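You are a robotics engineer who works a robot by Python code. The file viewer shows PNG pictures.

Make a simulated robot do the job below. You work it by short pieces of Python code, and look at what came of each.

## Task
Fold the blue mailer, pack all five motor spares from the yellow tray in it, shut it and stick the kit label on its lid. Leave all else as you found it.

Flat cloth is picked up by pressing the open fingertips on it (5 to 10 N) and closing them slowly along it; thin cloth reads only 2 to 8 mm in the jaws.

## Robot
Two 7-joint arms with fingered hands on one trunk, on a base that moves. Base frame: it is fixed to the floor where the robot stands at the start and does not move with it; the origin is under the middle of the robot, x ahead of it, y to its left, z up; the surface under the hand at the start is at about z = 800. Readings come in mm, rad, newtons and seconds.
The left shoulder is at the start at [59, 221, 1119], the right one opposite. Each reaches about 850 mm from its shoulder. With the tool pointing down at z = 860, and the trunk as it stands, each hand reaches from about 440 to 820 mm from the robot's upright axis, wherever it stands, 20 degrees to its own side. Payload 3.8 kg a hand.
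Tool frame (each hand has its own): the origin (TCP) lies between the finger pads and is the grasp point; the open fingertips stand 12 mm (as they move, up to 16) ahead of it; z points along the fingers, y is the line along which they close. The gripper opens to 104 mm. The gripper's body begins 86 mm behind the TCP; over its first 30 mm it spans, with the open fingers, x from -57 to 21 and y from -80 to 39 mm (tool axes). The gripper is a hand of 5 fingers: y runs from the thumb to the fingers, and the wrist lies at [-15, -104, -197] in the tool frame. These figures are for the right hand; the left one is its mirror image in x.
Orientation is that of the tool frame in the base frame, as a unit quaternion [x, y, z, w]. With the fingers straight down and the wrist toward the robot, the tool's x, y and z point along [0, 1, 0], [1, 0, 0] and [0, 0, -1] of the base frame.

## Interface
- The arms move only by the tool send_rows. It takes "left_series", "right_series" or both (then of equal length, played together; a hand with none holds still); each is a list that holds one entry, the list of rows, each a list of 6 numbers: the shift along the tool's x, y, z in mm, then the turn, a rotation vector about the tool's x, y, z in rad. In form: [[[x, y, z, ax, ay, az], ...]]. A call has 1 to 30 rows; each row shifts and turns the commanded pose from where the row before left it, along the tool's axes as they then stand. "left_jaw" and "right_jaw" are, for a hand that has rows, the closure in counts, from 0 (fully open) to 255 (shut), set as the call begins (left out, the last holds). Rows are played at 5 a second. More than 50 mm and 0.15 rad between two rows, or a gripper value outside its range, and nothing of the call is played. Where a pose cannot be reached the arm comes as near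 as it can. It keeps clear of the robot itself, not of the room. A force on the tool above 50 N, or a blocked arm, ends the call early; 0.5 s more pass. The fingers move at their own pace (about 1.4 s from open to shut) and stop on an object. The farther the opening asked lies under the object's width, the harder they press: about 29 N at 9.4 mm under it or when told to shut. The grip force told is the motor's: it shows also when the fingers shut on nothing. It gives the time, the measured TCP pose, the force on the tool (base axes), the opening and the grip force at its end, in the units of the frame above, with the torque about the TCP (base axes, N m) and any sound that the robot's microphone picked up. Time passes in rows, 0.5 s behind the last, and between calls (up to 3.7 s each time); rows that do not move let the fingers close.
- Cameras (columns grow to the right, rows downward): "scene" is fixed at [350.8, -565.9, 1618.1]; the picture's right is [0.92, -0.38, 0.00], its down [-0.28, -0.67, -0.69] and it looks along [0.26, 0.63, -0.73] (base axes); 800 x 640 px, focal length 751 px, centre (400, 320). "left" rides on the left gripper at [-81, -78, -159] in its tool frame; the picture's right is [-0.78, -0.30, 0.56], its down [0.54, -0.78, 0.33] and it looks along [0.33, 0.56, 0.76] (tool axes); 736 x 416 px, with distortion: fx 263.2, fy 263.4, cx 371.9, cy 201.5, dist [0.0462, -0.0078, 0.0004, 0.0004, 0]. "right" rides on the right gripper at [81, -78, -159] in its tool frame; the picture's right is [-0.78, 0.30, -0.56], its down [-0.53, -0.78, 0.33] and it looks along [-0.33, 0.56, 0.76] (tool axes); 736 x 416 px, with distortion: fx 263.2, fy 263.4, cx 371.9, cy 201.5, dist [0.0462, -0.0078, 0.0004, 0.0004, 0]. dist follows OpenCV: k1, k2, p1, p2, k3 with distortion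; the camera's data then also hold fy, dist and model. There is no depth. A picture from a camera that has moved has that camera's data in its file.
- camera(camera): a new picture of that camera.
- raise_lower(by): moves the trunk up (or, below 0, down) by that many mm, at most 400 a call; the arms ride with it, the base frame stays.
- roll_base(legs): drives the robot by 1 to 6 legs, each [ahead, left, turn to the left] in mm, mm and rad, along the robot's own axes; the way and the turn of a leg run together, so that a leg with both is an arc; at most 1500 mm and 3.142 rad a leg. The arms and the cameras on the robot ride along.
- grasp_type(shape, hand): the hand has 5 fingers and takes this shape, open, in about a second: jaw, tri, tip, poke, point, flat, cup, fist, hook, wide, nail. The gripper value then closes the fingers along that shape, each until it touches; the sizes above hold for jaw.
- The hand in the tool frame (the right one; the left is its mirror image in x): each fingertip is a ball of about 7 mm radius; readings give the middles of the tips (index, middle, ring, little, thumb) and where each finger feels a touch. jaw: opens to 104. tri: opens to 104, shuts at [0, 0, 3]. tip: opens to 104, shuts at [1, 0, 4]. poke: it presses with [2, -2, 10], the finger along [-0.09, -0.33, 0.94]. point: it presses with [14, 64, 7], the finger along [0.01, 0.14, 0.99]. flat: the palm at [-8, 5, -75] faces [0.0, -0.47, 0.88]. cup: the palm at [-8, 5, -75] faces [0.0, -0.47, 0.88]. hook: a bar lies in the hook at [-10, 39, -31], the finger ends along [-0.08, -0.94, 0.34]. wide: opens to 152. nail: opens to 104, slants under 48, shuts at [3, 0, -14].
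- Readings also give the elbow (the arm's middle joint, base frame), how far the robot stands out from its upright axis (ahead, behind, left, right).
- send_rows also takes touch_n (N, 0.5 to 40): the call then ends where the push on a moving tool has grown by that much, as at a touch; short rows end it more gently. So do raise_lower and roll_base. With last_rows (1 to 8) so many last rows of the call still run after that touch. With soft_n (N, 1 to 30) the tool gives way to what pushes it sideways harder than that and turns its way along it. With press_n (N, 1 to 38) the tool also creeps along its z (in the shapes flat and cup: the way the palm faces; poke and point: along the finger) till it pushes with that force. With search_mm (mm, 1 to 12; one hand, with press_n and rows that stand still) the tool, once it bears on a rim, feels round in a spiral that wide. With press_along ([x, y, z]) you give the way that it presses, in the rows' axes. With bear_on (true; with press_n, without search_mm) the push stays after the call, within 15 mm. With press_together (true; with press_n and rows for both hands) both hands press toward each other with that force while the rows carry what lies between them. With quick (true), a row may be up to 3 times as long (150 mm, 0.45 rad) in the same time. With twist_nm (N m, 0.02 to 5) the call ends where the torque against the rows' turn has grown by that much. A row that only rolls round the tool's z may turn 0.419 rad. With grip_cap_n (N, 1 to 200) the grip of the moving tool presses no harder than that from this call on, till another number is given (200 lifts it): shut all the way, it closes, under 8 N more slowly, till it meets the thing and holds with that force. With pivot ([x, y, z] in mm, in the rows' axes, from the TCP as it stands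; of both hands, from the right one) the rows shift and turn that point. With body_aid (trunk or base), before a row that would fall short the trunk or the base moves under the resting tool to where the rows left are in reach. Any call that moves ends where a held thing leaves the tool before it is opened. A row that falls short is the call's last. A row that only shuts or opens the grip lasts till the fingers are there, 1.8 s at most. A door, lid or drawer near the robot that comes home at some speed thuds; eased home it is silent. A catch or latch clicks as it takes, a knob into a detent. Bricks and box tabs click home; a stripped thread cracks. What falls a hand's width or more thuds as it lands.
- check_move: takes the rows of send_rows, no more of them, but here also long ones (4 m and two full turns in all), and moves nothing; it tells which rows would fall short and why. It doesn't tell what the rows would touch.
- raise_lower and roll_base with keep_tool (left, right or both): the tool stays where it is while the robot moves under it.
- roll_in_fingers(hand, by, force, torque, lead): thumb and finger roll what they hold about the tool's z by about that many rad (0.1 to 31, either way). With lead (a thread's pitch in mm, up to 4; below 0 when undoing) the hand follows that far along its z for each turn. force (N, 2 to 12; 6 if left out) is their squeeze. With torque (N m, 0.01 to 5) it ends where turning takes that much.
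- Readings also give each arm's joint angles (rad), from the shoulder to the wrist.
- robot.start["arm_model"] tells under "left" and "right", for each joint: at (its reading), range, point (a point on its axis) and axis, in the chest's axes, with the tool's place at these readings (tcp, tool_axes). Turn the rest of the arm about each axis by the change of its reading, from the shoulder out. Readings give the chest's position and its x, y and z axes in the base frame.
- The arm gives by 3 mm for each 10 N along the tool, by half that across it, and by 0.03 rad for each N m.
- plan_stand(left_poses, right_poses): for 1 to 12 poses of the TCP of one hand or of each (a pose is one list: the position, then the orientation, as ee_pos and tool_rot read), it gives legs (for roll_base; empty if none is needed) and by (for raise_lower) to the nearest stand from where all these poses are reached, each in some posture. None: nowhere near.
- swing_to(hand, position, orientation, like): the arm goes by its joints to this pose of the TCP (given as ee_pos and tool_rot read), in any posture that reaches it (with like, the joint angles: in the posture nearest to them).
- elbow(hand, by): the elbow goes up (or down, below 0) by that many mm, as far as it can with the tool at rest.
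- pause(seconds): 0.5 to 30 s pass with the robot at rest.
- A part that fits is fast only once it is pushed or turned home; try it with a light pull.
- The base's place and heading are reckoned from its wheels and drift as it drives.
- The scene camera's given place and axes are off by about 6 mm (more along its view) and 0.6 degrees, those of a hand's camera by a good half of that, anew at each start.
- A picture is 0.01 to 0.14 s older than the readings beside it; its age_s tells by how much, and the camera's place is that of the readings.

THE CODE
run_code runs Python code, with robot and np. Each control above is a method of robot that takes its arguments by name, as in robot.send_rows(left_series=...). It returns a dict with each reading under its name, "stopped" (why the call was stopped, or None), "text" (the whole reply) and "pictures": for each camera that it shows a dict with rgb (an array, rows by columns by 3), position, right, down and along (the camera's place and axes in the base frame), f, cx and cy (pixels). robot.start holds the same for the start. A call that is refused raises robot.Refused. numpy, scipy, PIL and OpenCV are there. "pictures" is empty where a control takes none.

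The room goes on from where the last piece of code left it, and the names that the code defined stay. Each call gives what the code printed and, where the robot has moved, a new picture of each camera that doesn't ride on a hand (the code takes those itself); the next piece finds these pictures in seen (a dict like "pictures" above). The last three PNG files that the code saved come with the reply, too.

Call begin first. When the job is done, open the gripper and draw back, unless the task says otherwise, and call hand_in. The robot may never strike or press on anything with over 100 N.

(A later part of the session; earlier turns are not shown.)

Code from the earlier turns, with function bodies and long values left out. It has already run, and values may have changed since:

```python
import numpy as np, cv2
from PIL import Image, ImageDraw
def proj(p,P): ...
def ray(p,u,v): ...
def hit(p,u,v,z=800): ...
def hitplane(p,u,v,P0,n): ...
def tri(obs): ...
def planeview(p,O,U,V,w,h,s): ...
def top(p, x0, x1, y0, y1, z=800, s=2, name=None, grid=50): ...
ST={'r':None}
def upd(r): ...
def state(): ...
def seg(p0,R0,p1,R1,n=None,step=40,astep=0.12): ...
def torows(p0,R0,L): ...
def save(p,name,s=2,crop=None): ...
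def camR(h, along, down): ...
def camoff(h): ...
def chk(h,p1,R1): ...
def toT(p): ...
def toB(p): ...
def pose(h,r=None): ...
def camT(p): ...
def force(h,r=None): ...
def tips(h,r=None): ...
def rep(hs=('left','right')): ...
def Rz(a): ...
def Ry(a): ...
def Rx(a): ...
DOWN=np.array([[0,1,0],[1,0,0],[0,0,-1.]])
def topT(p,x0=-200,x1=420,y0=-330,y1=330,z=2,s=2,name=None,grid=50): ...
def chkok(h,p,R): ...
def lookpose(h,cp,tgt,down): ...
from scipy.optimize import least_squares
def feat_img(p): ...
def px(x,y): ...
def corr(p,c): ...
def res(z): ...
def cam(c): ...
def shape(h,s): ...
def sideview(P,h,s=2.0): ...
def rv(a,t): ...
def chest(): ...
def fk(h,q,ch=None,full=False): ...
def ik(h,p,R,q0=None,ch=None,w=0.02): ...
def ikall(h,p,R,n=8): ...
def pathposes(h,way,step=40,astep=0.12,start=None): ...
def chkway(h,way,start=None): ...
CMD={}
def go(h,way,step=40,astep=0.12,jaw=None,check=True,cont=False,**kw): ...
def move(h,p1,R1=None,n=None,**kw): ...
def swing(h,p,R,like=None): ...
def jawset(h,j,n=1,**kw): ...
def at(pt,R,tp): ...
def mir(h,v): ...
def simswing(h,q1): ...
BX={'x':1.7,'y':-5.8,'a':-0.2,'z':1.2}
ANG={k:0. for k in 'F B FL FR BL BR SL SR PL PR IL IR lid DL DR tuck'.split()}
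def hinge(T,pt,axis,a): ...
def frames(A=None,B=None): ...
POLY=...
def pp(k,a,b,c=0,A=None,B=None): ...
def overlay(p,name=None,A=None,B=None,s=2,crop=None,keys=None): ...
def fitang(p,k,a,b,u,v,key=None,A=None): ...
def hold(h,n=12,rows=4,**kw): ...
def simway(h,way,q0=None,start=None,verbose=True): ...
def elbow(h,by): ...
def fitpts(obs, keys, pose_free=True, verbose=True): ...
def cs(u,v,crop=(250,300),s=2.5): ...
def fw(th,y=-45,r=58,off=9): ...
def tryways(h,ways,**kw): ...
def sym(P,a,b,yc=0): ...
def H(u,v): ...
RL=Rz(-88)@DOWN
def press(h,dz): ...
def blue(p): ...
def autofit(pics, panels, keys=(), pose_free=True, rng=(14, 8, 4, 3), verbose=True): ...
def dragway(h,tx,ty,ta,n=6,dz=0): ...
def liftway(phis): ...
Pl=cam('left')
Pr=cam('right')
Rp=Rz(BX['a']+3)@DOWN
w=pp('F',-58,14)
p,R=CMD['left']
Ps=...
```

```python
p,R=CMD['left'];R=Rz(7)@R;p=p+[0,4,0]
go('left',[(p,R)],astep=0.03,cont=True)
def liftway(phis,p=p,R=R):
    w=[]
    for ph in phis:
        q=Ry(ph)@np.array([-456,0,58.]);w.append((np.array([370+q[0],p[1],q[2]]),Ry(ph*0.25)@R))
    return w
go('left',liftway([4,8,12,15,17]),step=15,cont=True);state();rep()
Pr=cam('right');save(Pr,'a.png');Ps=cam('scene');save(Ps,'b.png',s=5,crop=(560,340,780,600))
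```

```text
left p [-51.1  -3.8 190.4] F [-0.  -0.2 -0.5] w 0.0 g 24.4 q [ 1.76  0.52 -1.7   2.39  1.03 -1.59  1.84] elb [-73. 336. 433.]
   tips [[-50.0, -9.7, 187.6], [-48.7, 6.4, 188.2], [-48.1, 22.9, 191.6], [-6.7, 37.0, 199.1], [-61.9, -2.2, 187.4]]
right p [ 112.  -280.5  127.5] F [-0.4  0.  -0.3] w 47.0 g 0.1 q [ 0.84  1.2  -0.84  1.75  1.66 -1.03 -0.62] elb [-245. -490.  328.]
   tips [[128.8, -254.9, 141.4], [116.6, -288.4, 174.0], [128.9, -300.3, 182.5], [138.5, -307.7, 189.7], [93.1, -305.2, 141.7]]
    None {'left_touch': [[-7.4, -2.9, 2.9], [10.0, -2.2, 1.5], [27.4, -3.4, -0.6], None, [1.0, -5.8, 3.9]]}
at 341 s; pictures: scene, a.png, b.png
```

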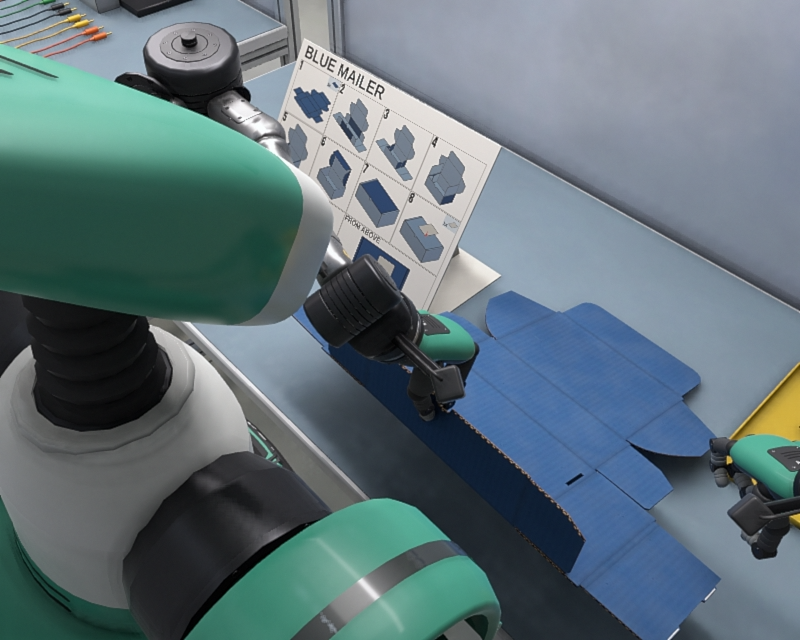

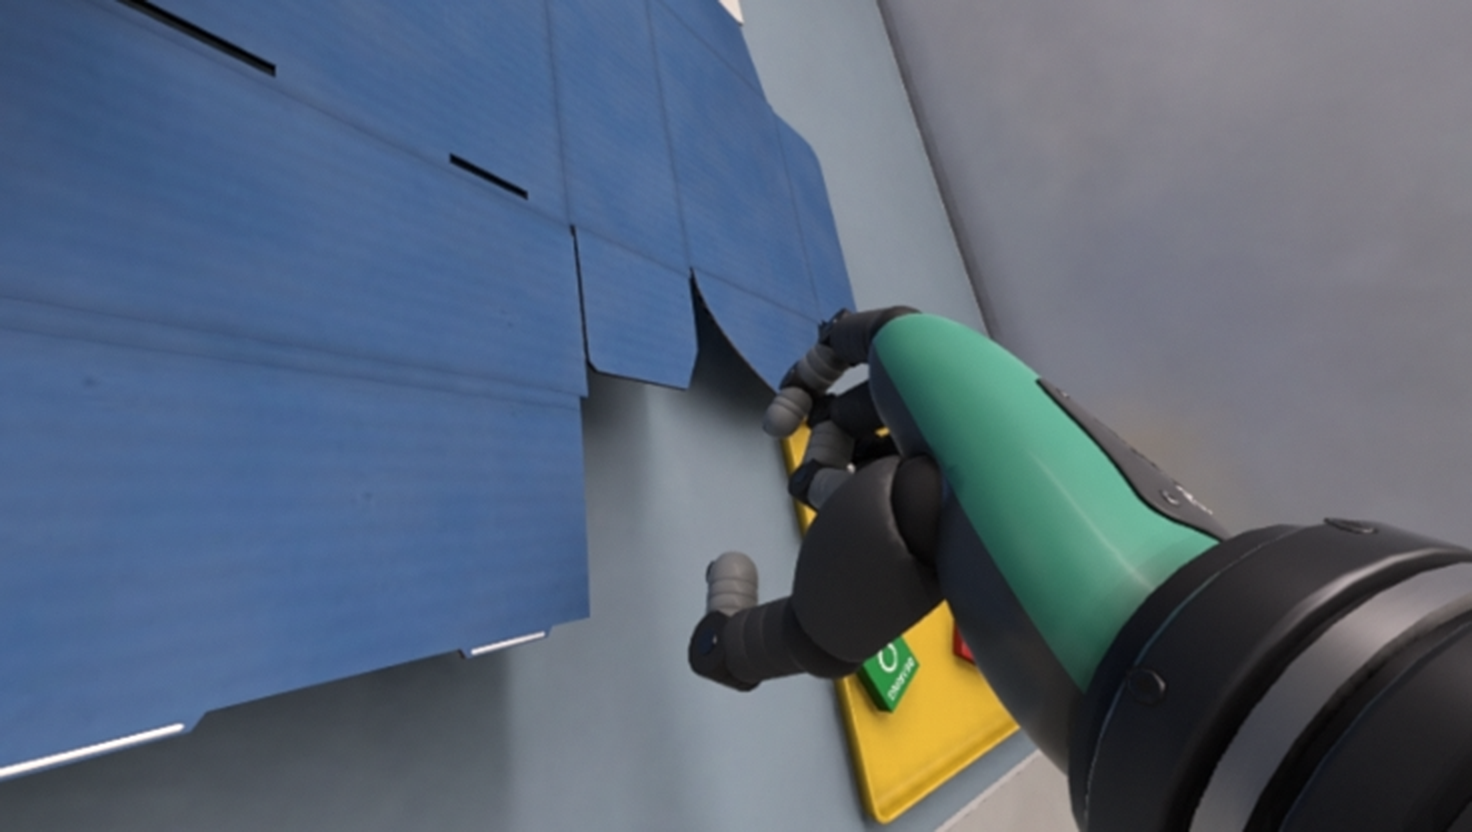

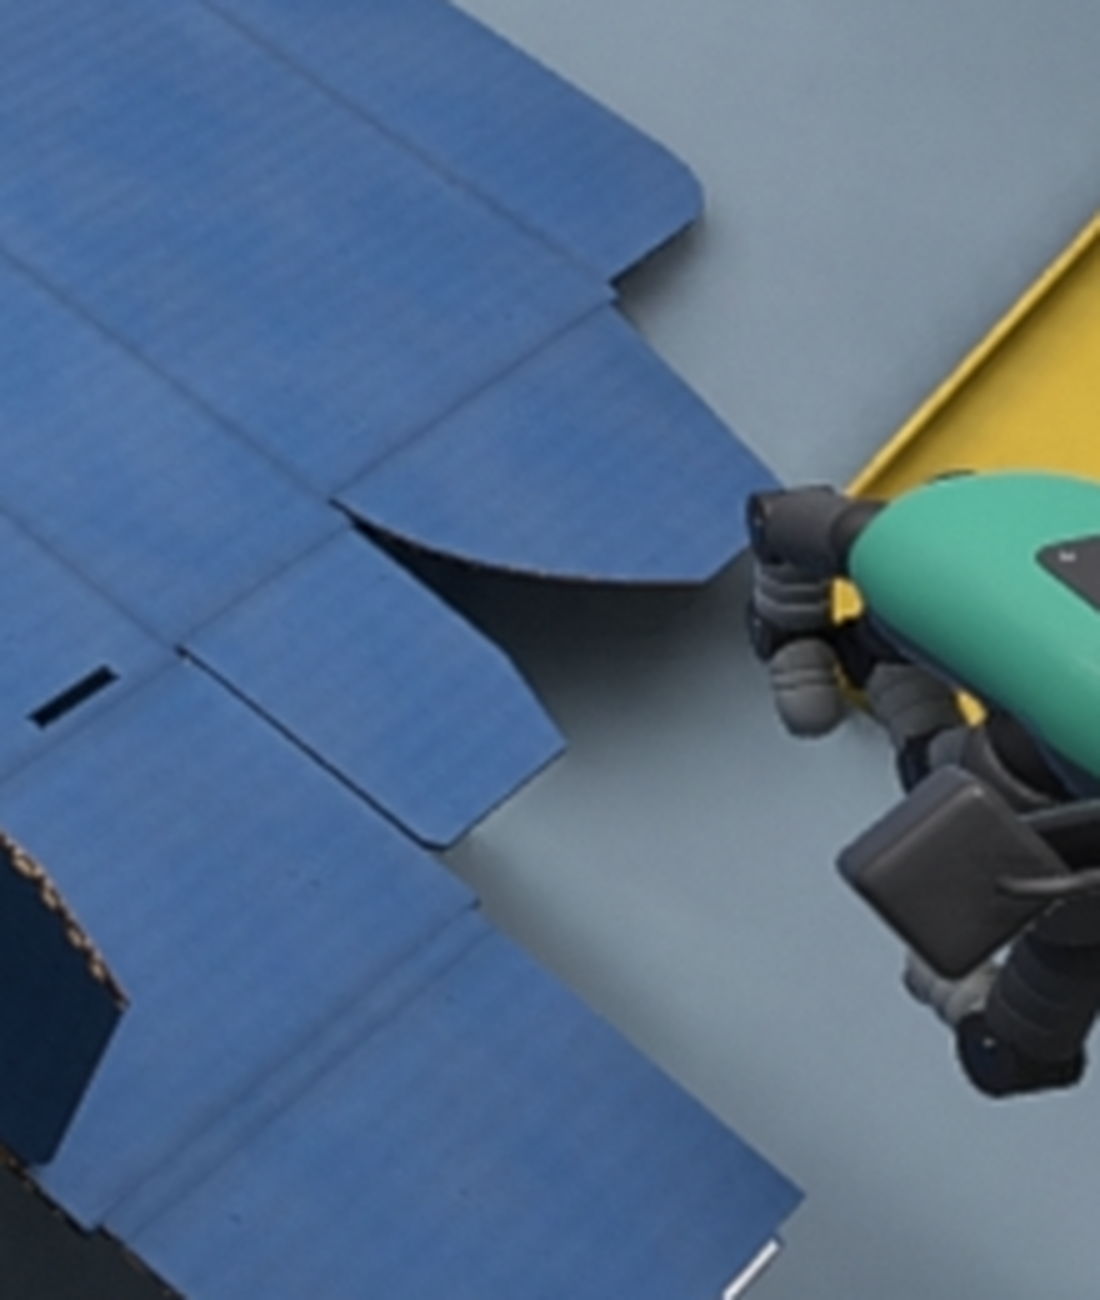

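```python
lib8=r'''
BX.setdefault('p',0.);BX.setdefault('r',0.)
def frames(A=None,B=None):
    A={**ANG,**(A or {})};B={**BX,**(B or {})}
    T=np.eye(4);T[:3,:3]=Rz(B['a'])@Ry(B['p'])@Rx(B['r']);T[:3,3]=[B['x'],B['y'],B['z']]
    Fm={'base':T}
    Fm['F']=hinge(T,[-76.7,0,0],[0,1,0],A['F']);Fm['B']=hinge(T,[76.7,0,0],[0,-1,0],A['B'])
    Fm['lid']=hinge(Fm['B'],[82,0,0],[0,-1,0],A['lid']);Fm['tuck']=hinge(Fm['lid'],[150,0,0],[0,-1,0],A['tuck'])
    for s_,m in(('L',1),('R',-1)):
        Fm['F'+s_]=hinge(Fm['F'],[0,118*m,0],[m,0,0],A['F'+s_]);Fm['B'+s_]=hinge(Fm['B'],[0,118*m,0],[m,0,0],A['B'+s_])
        Fm['D'+s_]=hinge(Fm['lid'],[0,110*m,0],[m,0,0],A['D'+s_])
        Fm['S'+s_]=hinge(T,[0,120.7*m,0],[m,0,0],A['S'+s_]);Fm['P'+s_]=hinge(Fm['S'+s_],[0,82*m,0],[m,0,0],A['P'+s_]);Fm['I'+s_]=hinge(Fm['P'+s_],[0,6*m,0],[m,0,0],A['I'+s_])
    return Fm
def fitp(obs,bk,keys=(),w=0.01):
    x0=np.array([BX[k] for k in bk]+[ANG[k] for k in keys],float)
    def f(x):
        Fm=frames(dict(zip(keys,x[len(bk):])),dict(zip(bk,x)))
        return np.concatenate([np.nan_to_num(proj(p,(Fm[k]@[a,b,0,1])[:3])[0]-[u,v],nan=500) for p,k,a,b,u,v in obs]+[(x-x0)*w])
    s=least_squares(f,x0);BX.update(dict(zip(bk,s.x)));ANG.update(dict(zip(keys,s.x[len(bk):])))
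    print({k:round(float(v),1) for k,v in BX.items()},{k:round(float(ANG[k]),1) for k in keys},'res',np.abs(s.fun[:2*len(obs)]).reshape(-1,2).max(1).round(1))
MCP=np.array([[6,36,-76],[-11,38,-73],[-28,35,-76],[-44,25,-78],[6,-24,-100.]]);LEN=[(38,24,18),(42,27,19),(39,24,18),(30,20,17),(47,33,23)]
def handpts(h,ft=None):
    ft=np.array(ST['r'][h+'_fingertips'] if ft is None else ft,float)*([1,1,1] if h=='right' else [-1,1,1])
    P=[]
    def cap(n,a,b,r0,r1=None):
        a=np.array(a,float);b=np.array(b,float);k=max(2,int(np.linalg.norm(b-a)/6)+1)
        for t in np.linspace(0,1,k): P.append((n,a+(b-a)*t,r0+((r1 or r0)-r0)*t))
    for i,n in enumerate(['idx','mid','ring','lit','thb']):
        L=np.array(LEN[i],float);d=ft[i]-MCP[i];D=np.linalg.norm(d);c=0.8 if i<4 else 2.0
        ts=np.linspace(0,2.0 if i<4 else 0.8,100);Z=np.array([np.cumsum(L*np.exp(1j*np.array([0,t,t+c*t]))) for t in ts]);z=Z[np.argmin(abs(abs(Z[:,2])-D))]
        z=z/z[2]*D;u=d/D;v=np.array([0,-u[2],u[1]]) if i<4 else np.array([0,u[2],-u[1]]);v/=np.linalg.norm(v)
        J=[MCP[i]]+[MCP[i]+u*q.real+v*q.imag for q in z];rs=[10,9.5,8.5,7.5] if i<4 else [16,12,9.5,7.5]
        for j in range(3): cap(n,J[j],J[j+1],rs[j],rs[j+1])
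    for a,b in[((0,-50,-118),(6,30,-80)),((-18,-50,-118),(-12,32,-77)),((-35,-48,-115),(-30,30,-79)),((-38,-45,-112),(-45,20,-81))]: cap('palm',a,b,15,13)
    cap('cuff',(-15,-66,-140),(-15,-104,-197),36,45);cap('cam',(84,-84,-168),(88,-90,-176),25);cap('cam',(88,-90,-176),(-15,-85,-170),10)
    X=np.array([p[1] for p in P])*([1,1,1] if h=='right' else [-1,1,1])
    return [p[0] for p in P],X,np.array([p[2] for p in P])
def polydist(Q,pl):
    pl=np.array(pl,float);a=pl;b=np.roll(pl,-1,0);e=b-a
    w=Q[:,None,:2]-a;t=np.clip((w*e).sum(2)/(e*e).sum(1),0,1);d2=np.linalg.norm(w-t[...,None]*e,axis=2).min(1)
    cr=e[:,0]*w[...,1]-e[:,1]*w[...,0];ins=(cr>=0).all(1)|(cr<=0).all(1)
    return np.hypot(np.where(ins,0,d2),Q[:,2])
def clear(h,pR,A=None,B=None,ft=None,lim=8,hp=None):
    N,X,r=hp or handpts(h,ft);W=X@pR[1].T+pR[0];N=np.array(N);out={}
    D={}
    for k,T in frames(A,B).items(): D[k]=polydist((W-T[:3,3])@T[:3,:3],POLY[k])-r-1.2
    D['table']=np.hypot(np.maximum(W[:,2],0),np.maximum(-112-W[:,0],0))-r
    D['tray']=np.linalg.norm(np.maximum(0,np.c_[250-W[:,0],W[:,1]+214,W[:,2]-14]),axis=1)-r
    Q=W-[130,203,0];u=Q@[0.5,0,0.866];D['sign']=np.linalg.norm(np.c_[np.maximum(0,np.maximum(-u,u-300)),np.maximum(0,-Q[:,1]),np.maximum(0,Q@[-0.866,0,0.5])],axis=1)-r
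    for k,d in D.items():
        for n in set(N):
            m=d[N==n].min()
            if m<lim: out[n+'-'+k]=round(float(m))
    return out
def handclear(pl,pr,fl=None,fr=None):
    _,A,ra=handpts('left',fl);_,B,rb=handpts('right',fr)
    return round(float((np.linalg.norm((A@pl[1].T+pl[0])[:,None]-(B@pr[1].T+pr[0]),axis=2)-ra[:,None]-rb).min()))
def drawhand(im,p,h,s=2,crop=(0,0)):
    N,X,r=handpts(h);pR=pose(h);W=X@pR[1].T+pR[0];uv=(proj(p,W)-crop[:2]+0.5)*s;z=(W-p['position'])@p['along'];d=ImageDraw.Draw(im,'RGBA')
    for (u,v),rr,zz in zip(uv,r,z):
        if np.isfinite(u) and zz>60: q=rr*p['f']/zz*s;d.ellipse([u-q,v-q,u+q,v+q],outline=(255,0,0,90))
    return im
'''
open('lib8.py','w').write(lib8); exec(lib8)
def C5(u,v): return cs(u,v,(560,340),5)
BX.update(p=17,z=110,x=5,y=-20,a=0)
fitp([(Ps,'DR',64,-72,*C5(705,582)),(Ps,'BR',62,-72.5,*C5(567,746)),(Ps,'IR',71,-80,*C5(804,1194)),(Ps,'lid',150,-110,*C5(614,294)),(Ps,'lid',0,-110,*C5(331,499)),(Ps,'DL',117,72,512,291),(Ps,'DL',64,72,487,304),
 (Pr,'IR',71,-80,*H(589,616)),(Pr,'BR',62,-72.5,*H(687,388)),(Pr,'lid',0,-110,*H(692,268)),(Pr,'base',39.5,-114,*H(489,176)),(Pr,'base',-39.5,-114,*H(198,33))],'x y z a p r'.split(),['B'])
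im=overlay(Ps,crop=(250,260,800,640),s=2.5);drawhand(im,Ps,'right',2.5,np.array([250,260]));drawhand(im,Ps,'left',2.5,np.array([250,260])).save('a.png')
for a,b in[(35,-51),(64,-72),(90,-72),(117,-72)]: print(pp('DR',a,b).round())
```

```text
{'x': 9.4, 'y': -20.8, 'a': -2.2, 'z': 107.0, 'p': 18.3, 'r': -0.7} {'B': 3.0} res [1.  1.1 1.8 2.2 0.7 1.5 2.5 1.4 0.9 2.1 2.3 1.1]
[ 189. -189.   54.]
[ 217. -211.   46.]
[ 242. -212.   40.]
[ 268. -213.   32.]
at 341 s; pictures: a.png
```

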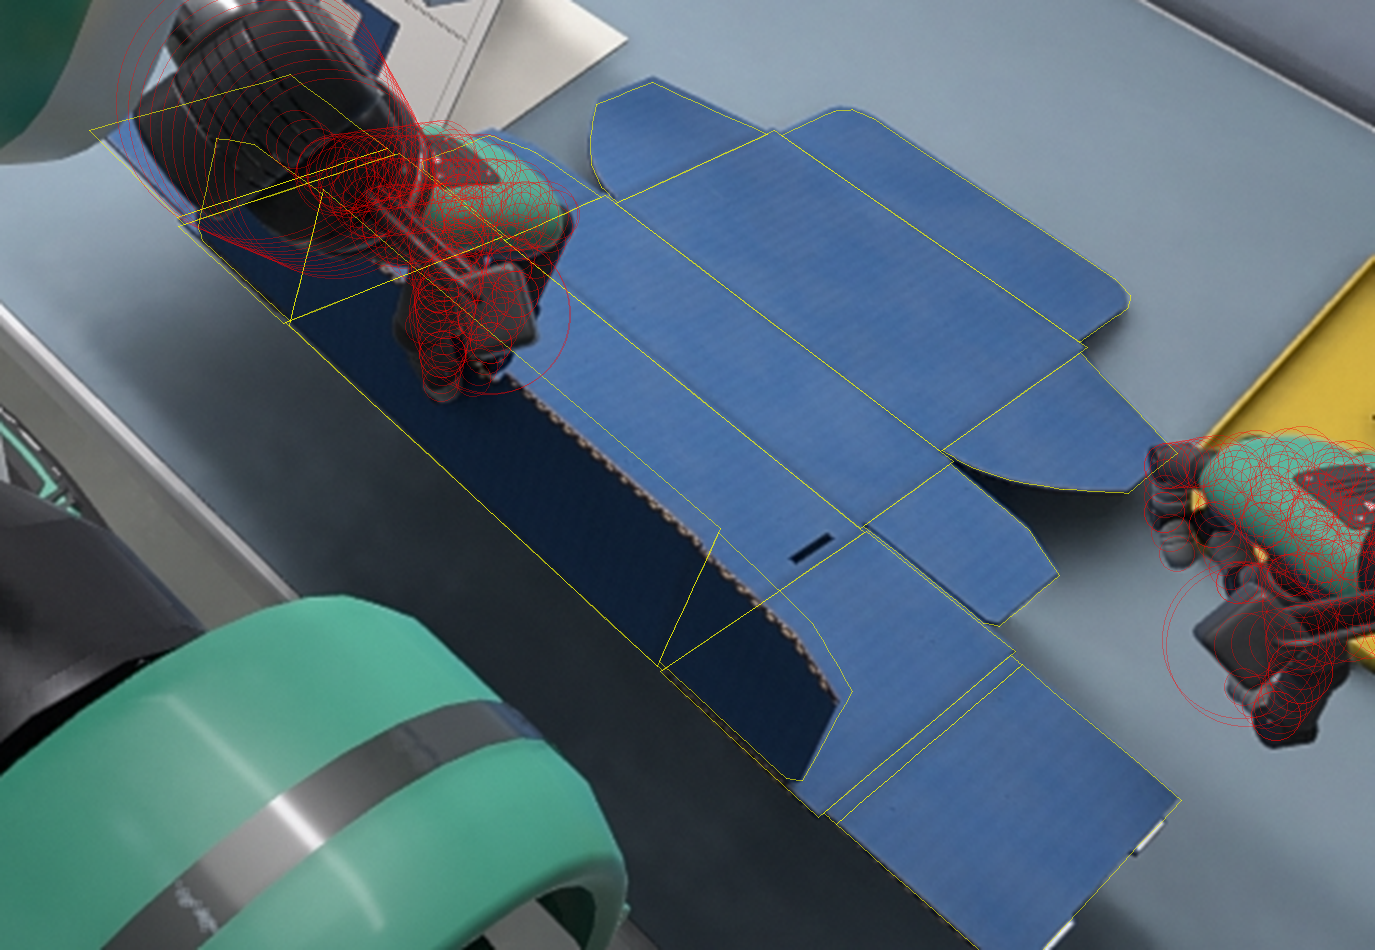

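```python
ANG['F']=80
TT=np.array(ST['r']['right_fingertips'][4])
Rh=Rz(55)@Ry(-27)@DOWN;d=np.array([np.cos(np.radians(55)),np.sin(np.radians(55)),0])
t1=np.array([224,-195,28.])
w=[at(t1-d*40+[0,-15,90],Rz(55)@Ry(-12)@DOWN,TT),at(t1-d*35+[0,-5,15],Rh,TT),at(t1-d*25,Rh,TT),at(t1,Rh,TT)]
for q in pathposes('right',w,step=15): print(q[0].round(),clear('right',q,lim=12))
print(chkway('right',w))
```

```text
[ 124. -273.  126.] {}
[ 136. -266.  124.] {}
[ 148. -259.  122.] {}
[ 161. -252.  120.] {}
[ 173. -245.  118.] {}
[ 185. -238.  116.] {}
[ 197. -230.  114.] {}
[ 209. -223.  113.] {}
[ 221. -216.  111.] {}
[ 222. -213.   97.] {}
[ 223. -210.   84.] {}
[ 223. -207.   71.] {}
[ 224. -204.   58.] {}
[ 225. -201.   45.] {}
[ 227. -195.   37.] {'thb-DR': 10}
[ 230. -188.   30.] {'mid-DR': 7, 'idx-DR': 7, 'thb-DR': 12}
[ 237. -178.   30.] {'mid-DR': 8, 'idx-DR': 9, 'thb-DR': 9}
[ 245. -168.   30.] {'mid-DR': 10, 'idx-DR': 11, 'thb-DR': 1}
(True, 'every row is in reach')
at 341 s; pictures: scene
```

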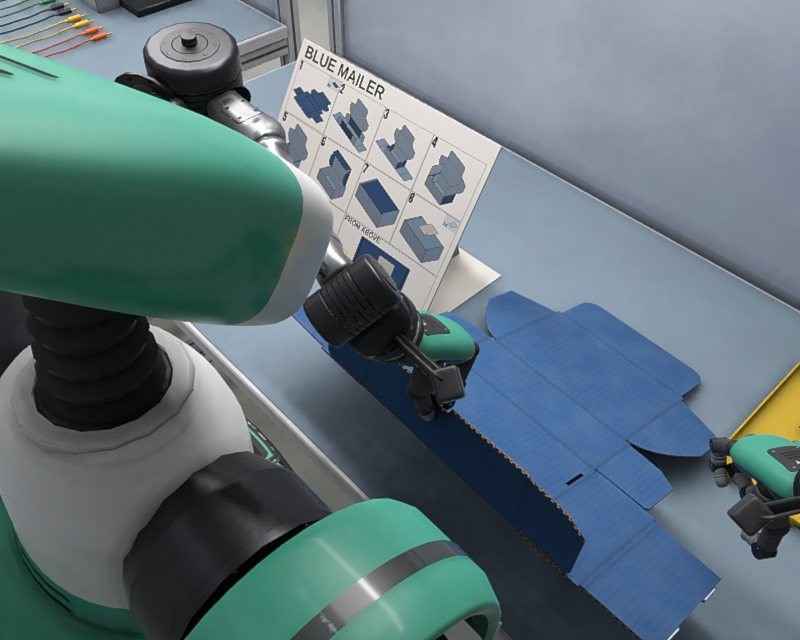

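```python
Rh=Rz(55)@Ry(-31)@DOWN;t1=np.array([224,-195,30.])
w=[at(t1-d*40+[0,-15,90],Rz(55)@Ry(-12)@DOWN,TT),at(t1-d*35+[0,-5,15],Rh,TT),at(t1-d*25,Rh,TT),at(t1,Rh,TT)]
go('right',w,step=12);state();rep('right')
save(cam('right'),'a.png',s=4,crop=(230,100,520,400))
go('left',liftway([14,11,8]),step=10,cont=True);state();rep('right')
save(cam('right'),'b.png',s=4,crop=(230,100,520,400))
```

```text
right p [ 244.6 -168.2   34.8] F [-0.1  0.2  0.1] w 47.0 g 0.0 q [ 0.72  0.57 -0.65  1.06  1.96 -0.8  -1.38] elb [-172. -367.  216.]
   tips [[254.8, -152.1, 62.5], [236.0, -195.4, 72.7], [246.2, -210.5, 78.5], [253.7, -220.8, 84.3], [224.1, -195.3, 31.0]]
    None {'left_touch': [[-6.1, -2.9, 3.2], [10.1, -2.8, 2.2], [26.8, -4.4, -1.4], None, [0.2, -5.4, 2.7]]}
right p [ 244.6 -168.1   34.7] F [-0.1  0.  -0.4] w 47.0 g 0.1 q [ 0.72  0.57 -0.64  1.05  1.96 -0.8  -1.39] elb [-174. -369.  217.]
   tips [[254.8, -152.0, 62.4], [236.1, -195.3, 72.6], [246.2, -210.4, 78.4], [253.7, -220.7, 84.2], [224.5, -196.0, 31.1]]
    None {'left_touch': [[-6.1, -2.2, 4.2], [9.3, -3.3, 2.4], [26.9, -5.2, -1.2], None, [0.7, -6.2, 3.0]], 'right_touch': [None, None, None, None, [-0.2, -26.8, -19.8]]}
at 350 s; pictures: scene, a.png, b.png
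```

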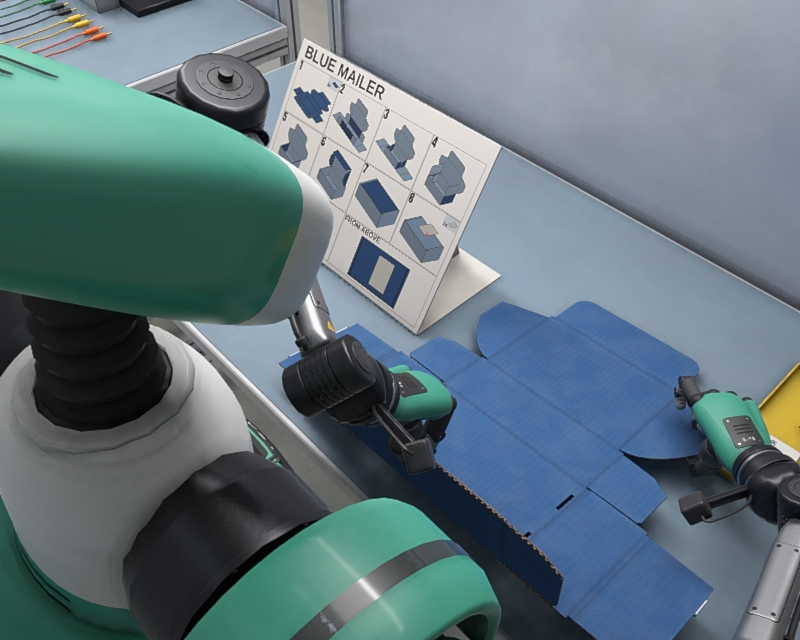

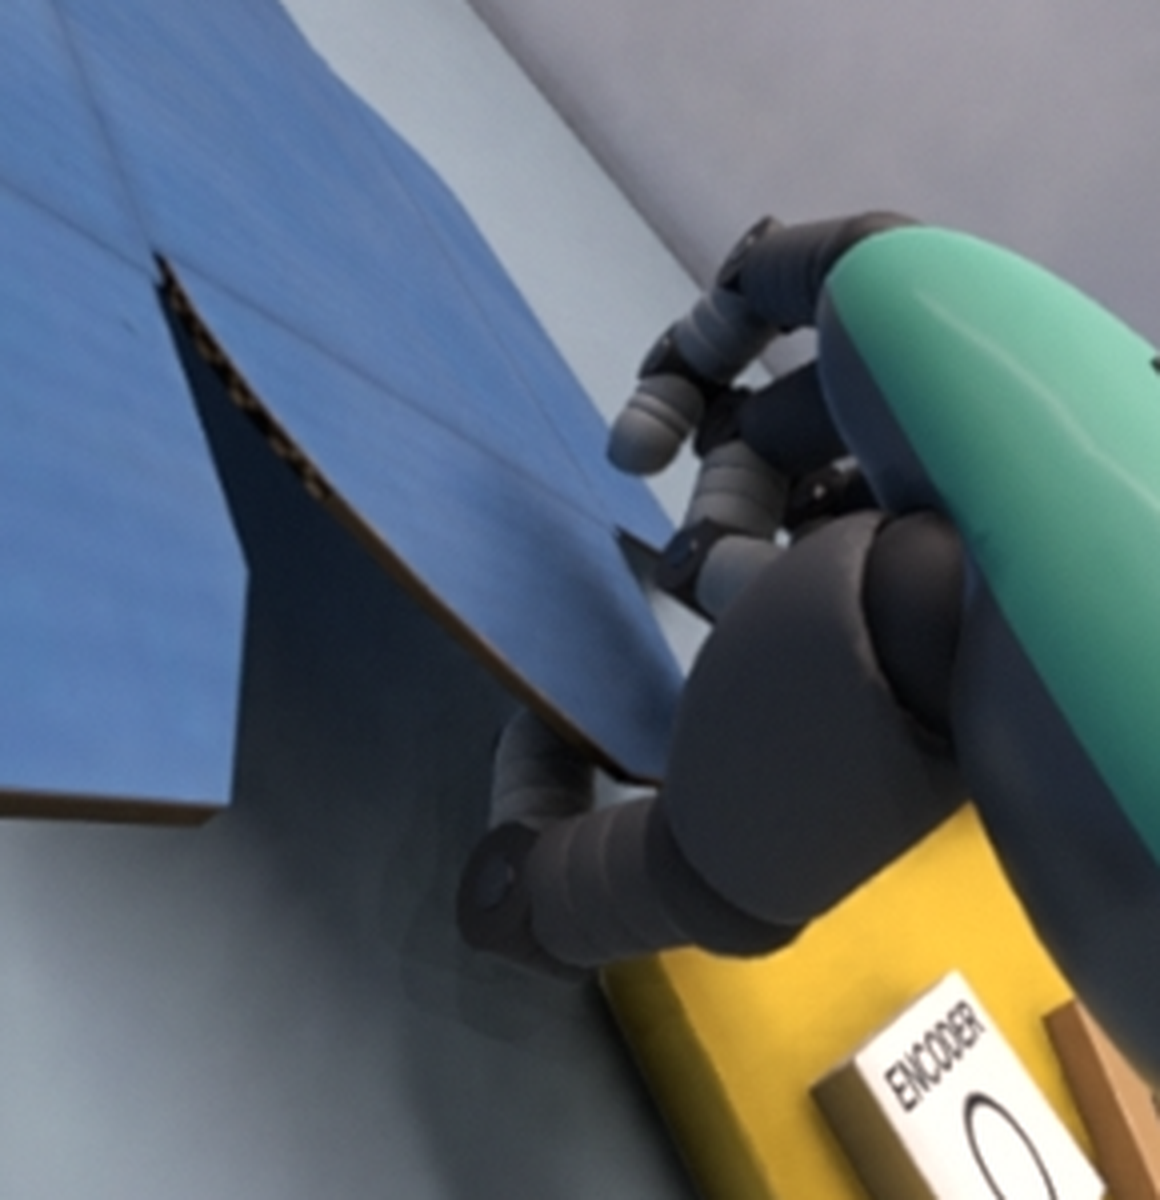

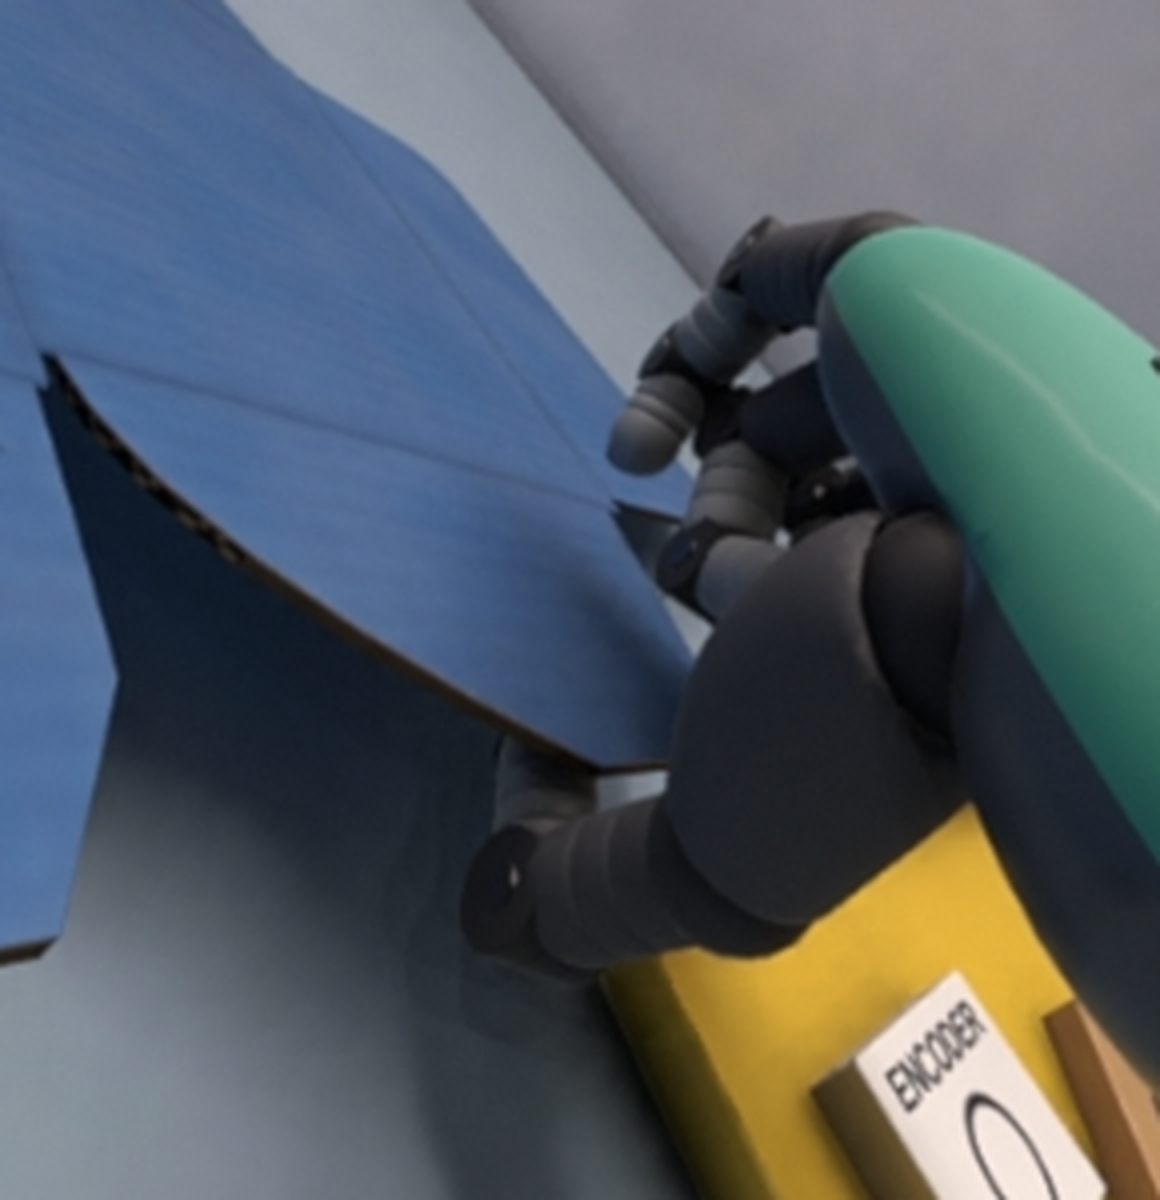

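```python
go('left',liftway([5,2.5,0.5]),step=10,cont=True);state();rep('right')
save(cam('right'),'a.png',s=3,crop=(230,100,520,400))
jawset('left',100,3)
save(cam('right'),'b.png',s=3,crop=(230,100,520,400))
```

```text
right p [ 244.6 -168.1   34.7] F [-0.4  0.5 -1. ] w 46.8 g 0.0 q [ 0.72  0.56 -0.64  1.05  1.96 -0.8  -1.4 ] elb [-174. -365.  218.]
   tips [[254.8, -152.0, 62.4], [236.1, -195.3, 72.6], [246.2, -210.4, 78.4], [253.7, -220.7, 84.2], [224.5, -195.1, 30.9]]
    None {'left_touch': [[-5.4, -3.5, 3.2], [10.4, -4.6, 3.6], [26.7, -4.7, -1.3], None, [0.5, -6.6, 1.3]], 'right_touch': [None, None, None, None, [1.8, -27.7, -20.7]]}
at 355 s; pictures: scene, a.png, b.png
```

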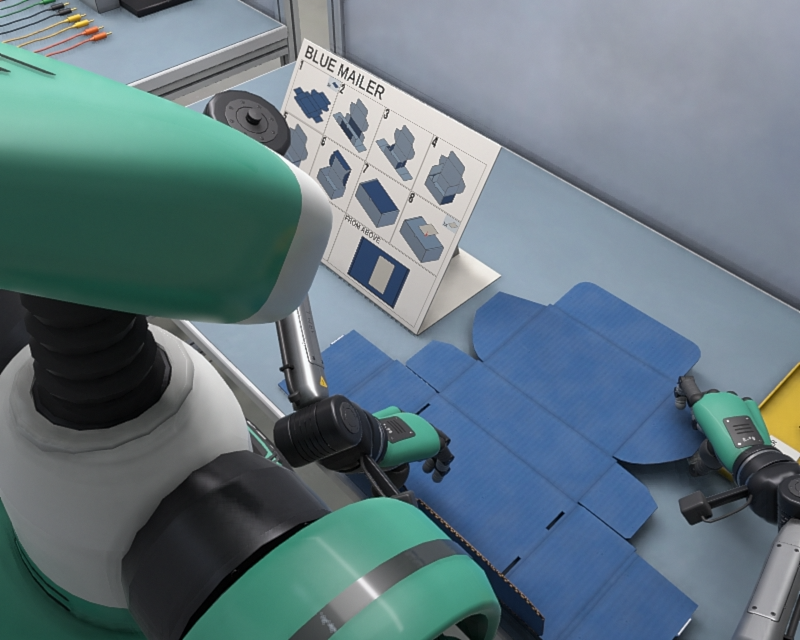

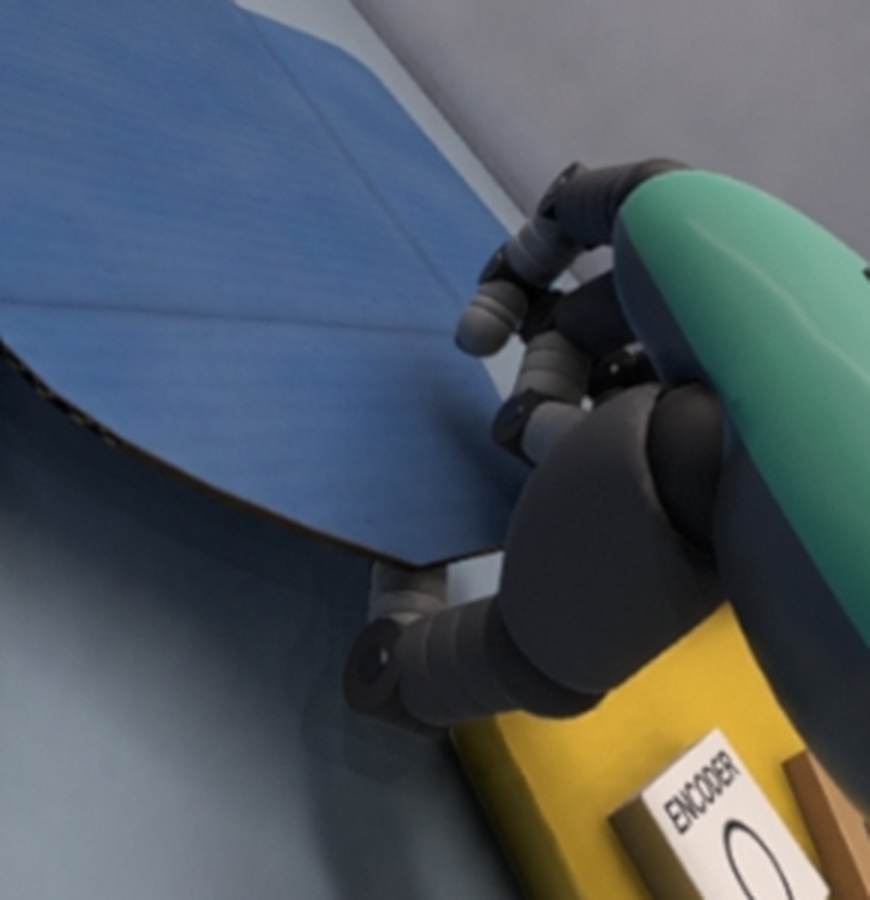

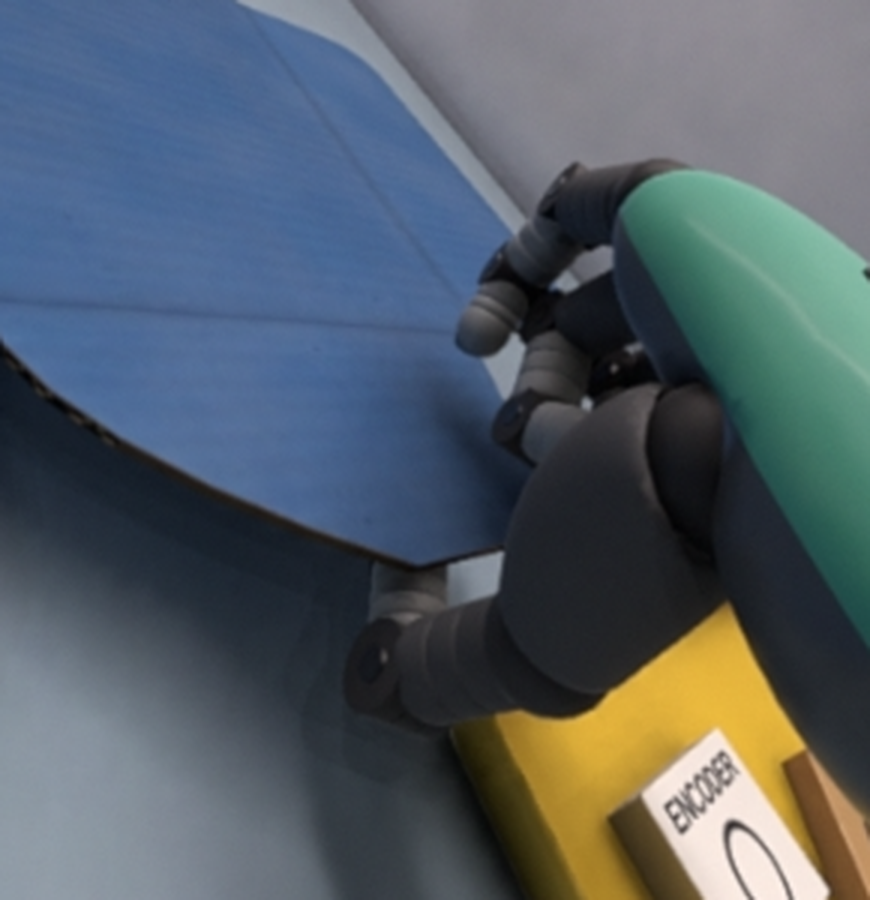

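```python
p,R=pose('left');RL=Rz(-91)@DOWN
tryways('left',[[(p+[10,0,70],R),([-20,10,135],Rz(-45)@DOWN),([-20,5,120],RL),([-20,5,36],RL)]],jaw=0);rep('left')
save(cam('right'),'c.png',s=3,crop=(230,100,520,400))
go('left',[([-20,5,4],RL)],step=3,cont=True);state();rep()
Pl=cam('left');Pr=cam('right');Ps=cam('scene')
BX.update(x=-10,y=-20,a=-2,p=0,r=0,z=1.2);ANG.update(B=11,F=86);autofit([Ps],['IR','IL','DL','tuck','BL'],['B']);autofit([Pl,Pr],['IR','IL','BR','tuck'],['B'])
overlay(Ps,'a.png',crop=(250,260,800,640),s=2.5);overlay(Pr,'b.png')
```

```text
left p [-18.6   2.6  35. ] F [ 0.6 -0.8  0.8] w 97.2 g 0.1 q [ 1.7   0.65 -2.17  1.95  1.73 -0.43 -0.51] elb [-90. 374. 405.]
   tips [[-26.8, -55.5, 32.3], [-8.6, -56.8, 30.6], [7.7, -58.0, 34.6], [23.6, -55.8, 54.3], [-16.8, 61.2, 33.6]]
    None {'right_touch': [None, None, None, None, [2.7, -26.6, -21.3]]}
left p [-19.3   3.   12.4] F [-1.1  3.2 14.7] w 95.6 g 0.2 q [ 1.65  0.64 -2.18  1.92  1.73 -0.37 -0.56] elb [-89. 370. 391.]
   tips [[-27.4, -55.2, 11.1], [-8.8, -56.4, 10.7], [7.1, -57.5, 13.9], [22.8, -54.8, 33.6], [-17.8, 62.9, 10.2]]
right p [ 242.7 -168.4   34.2] F [-0.   0.2 -1.3] w 46.8 g 0.1 q [ 0.73  0.57 -0.66  1.05  1.98 -0.8  -1.4 ] elb [-173. -368.  216.]
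   tips [[252.9, -152.3, 61.9], [234.0, -195.5, 72.1], [244.1, -210.7, 77.9], [251.6, -221.1, 83.7], [222.7, -196.5, 31.8]]
    None {'left_touch': [None, [8.7, 61.0, 10.7], None, None, [0.4, -60.0, 8.5]], 'right_touch': [None, None, None, None, [1.9, -27.5, -19.7]]}
{'x': -6.9, 'y': -18.7, 'a': 0.2, 'z': 1.2, 'p': 0.0, 'r': 0.0} {'B': 9.3} n [159] med 0.44
{'x': -7.9, 'y': -20.7, 'a': 0.3, 'z': 1.2, 'p': 0.0, 'r': 0.0} {'B': 10.0} n [52, 45] med 0.34
at 363 s; pictures: scene, c.png, a.png, b.png
```

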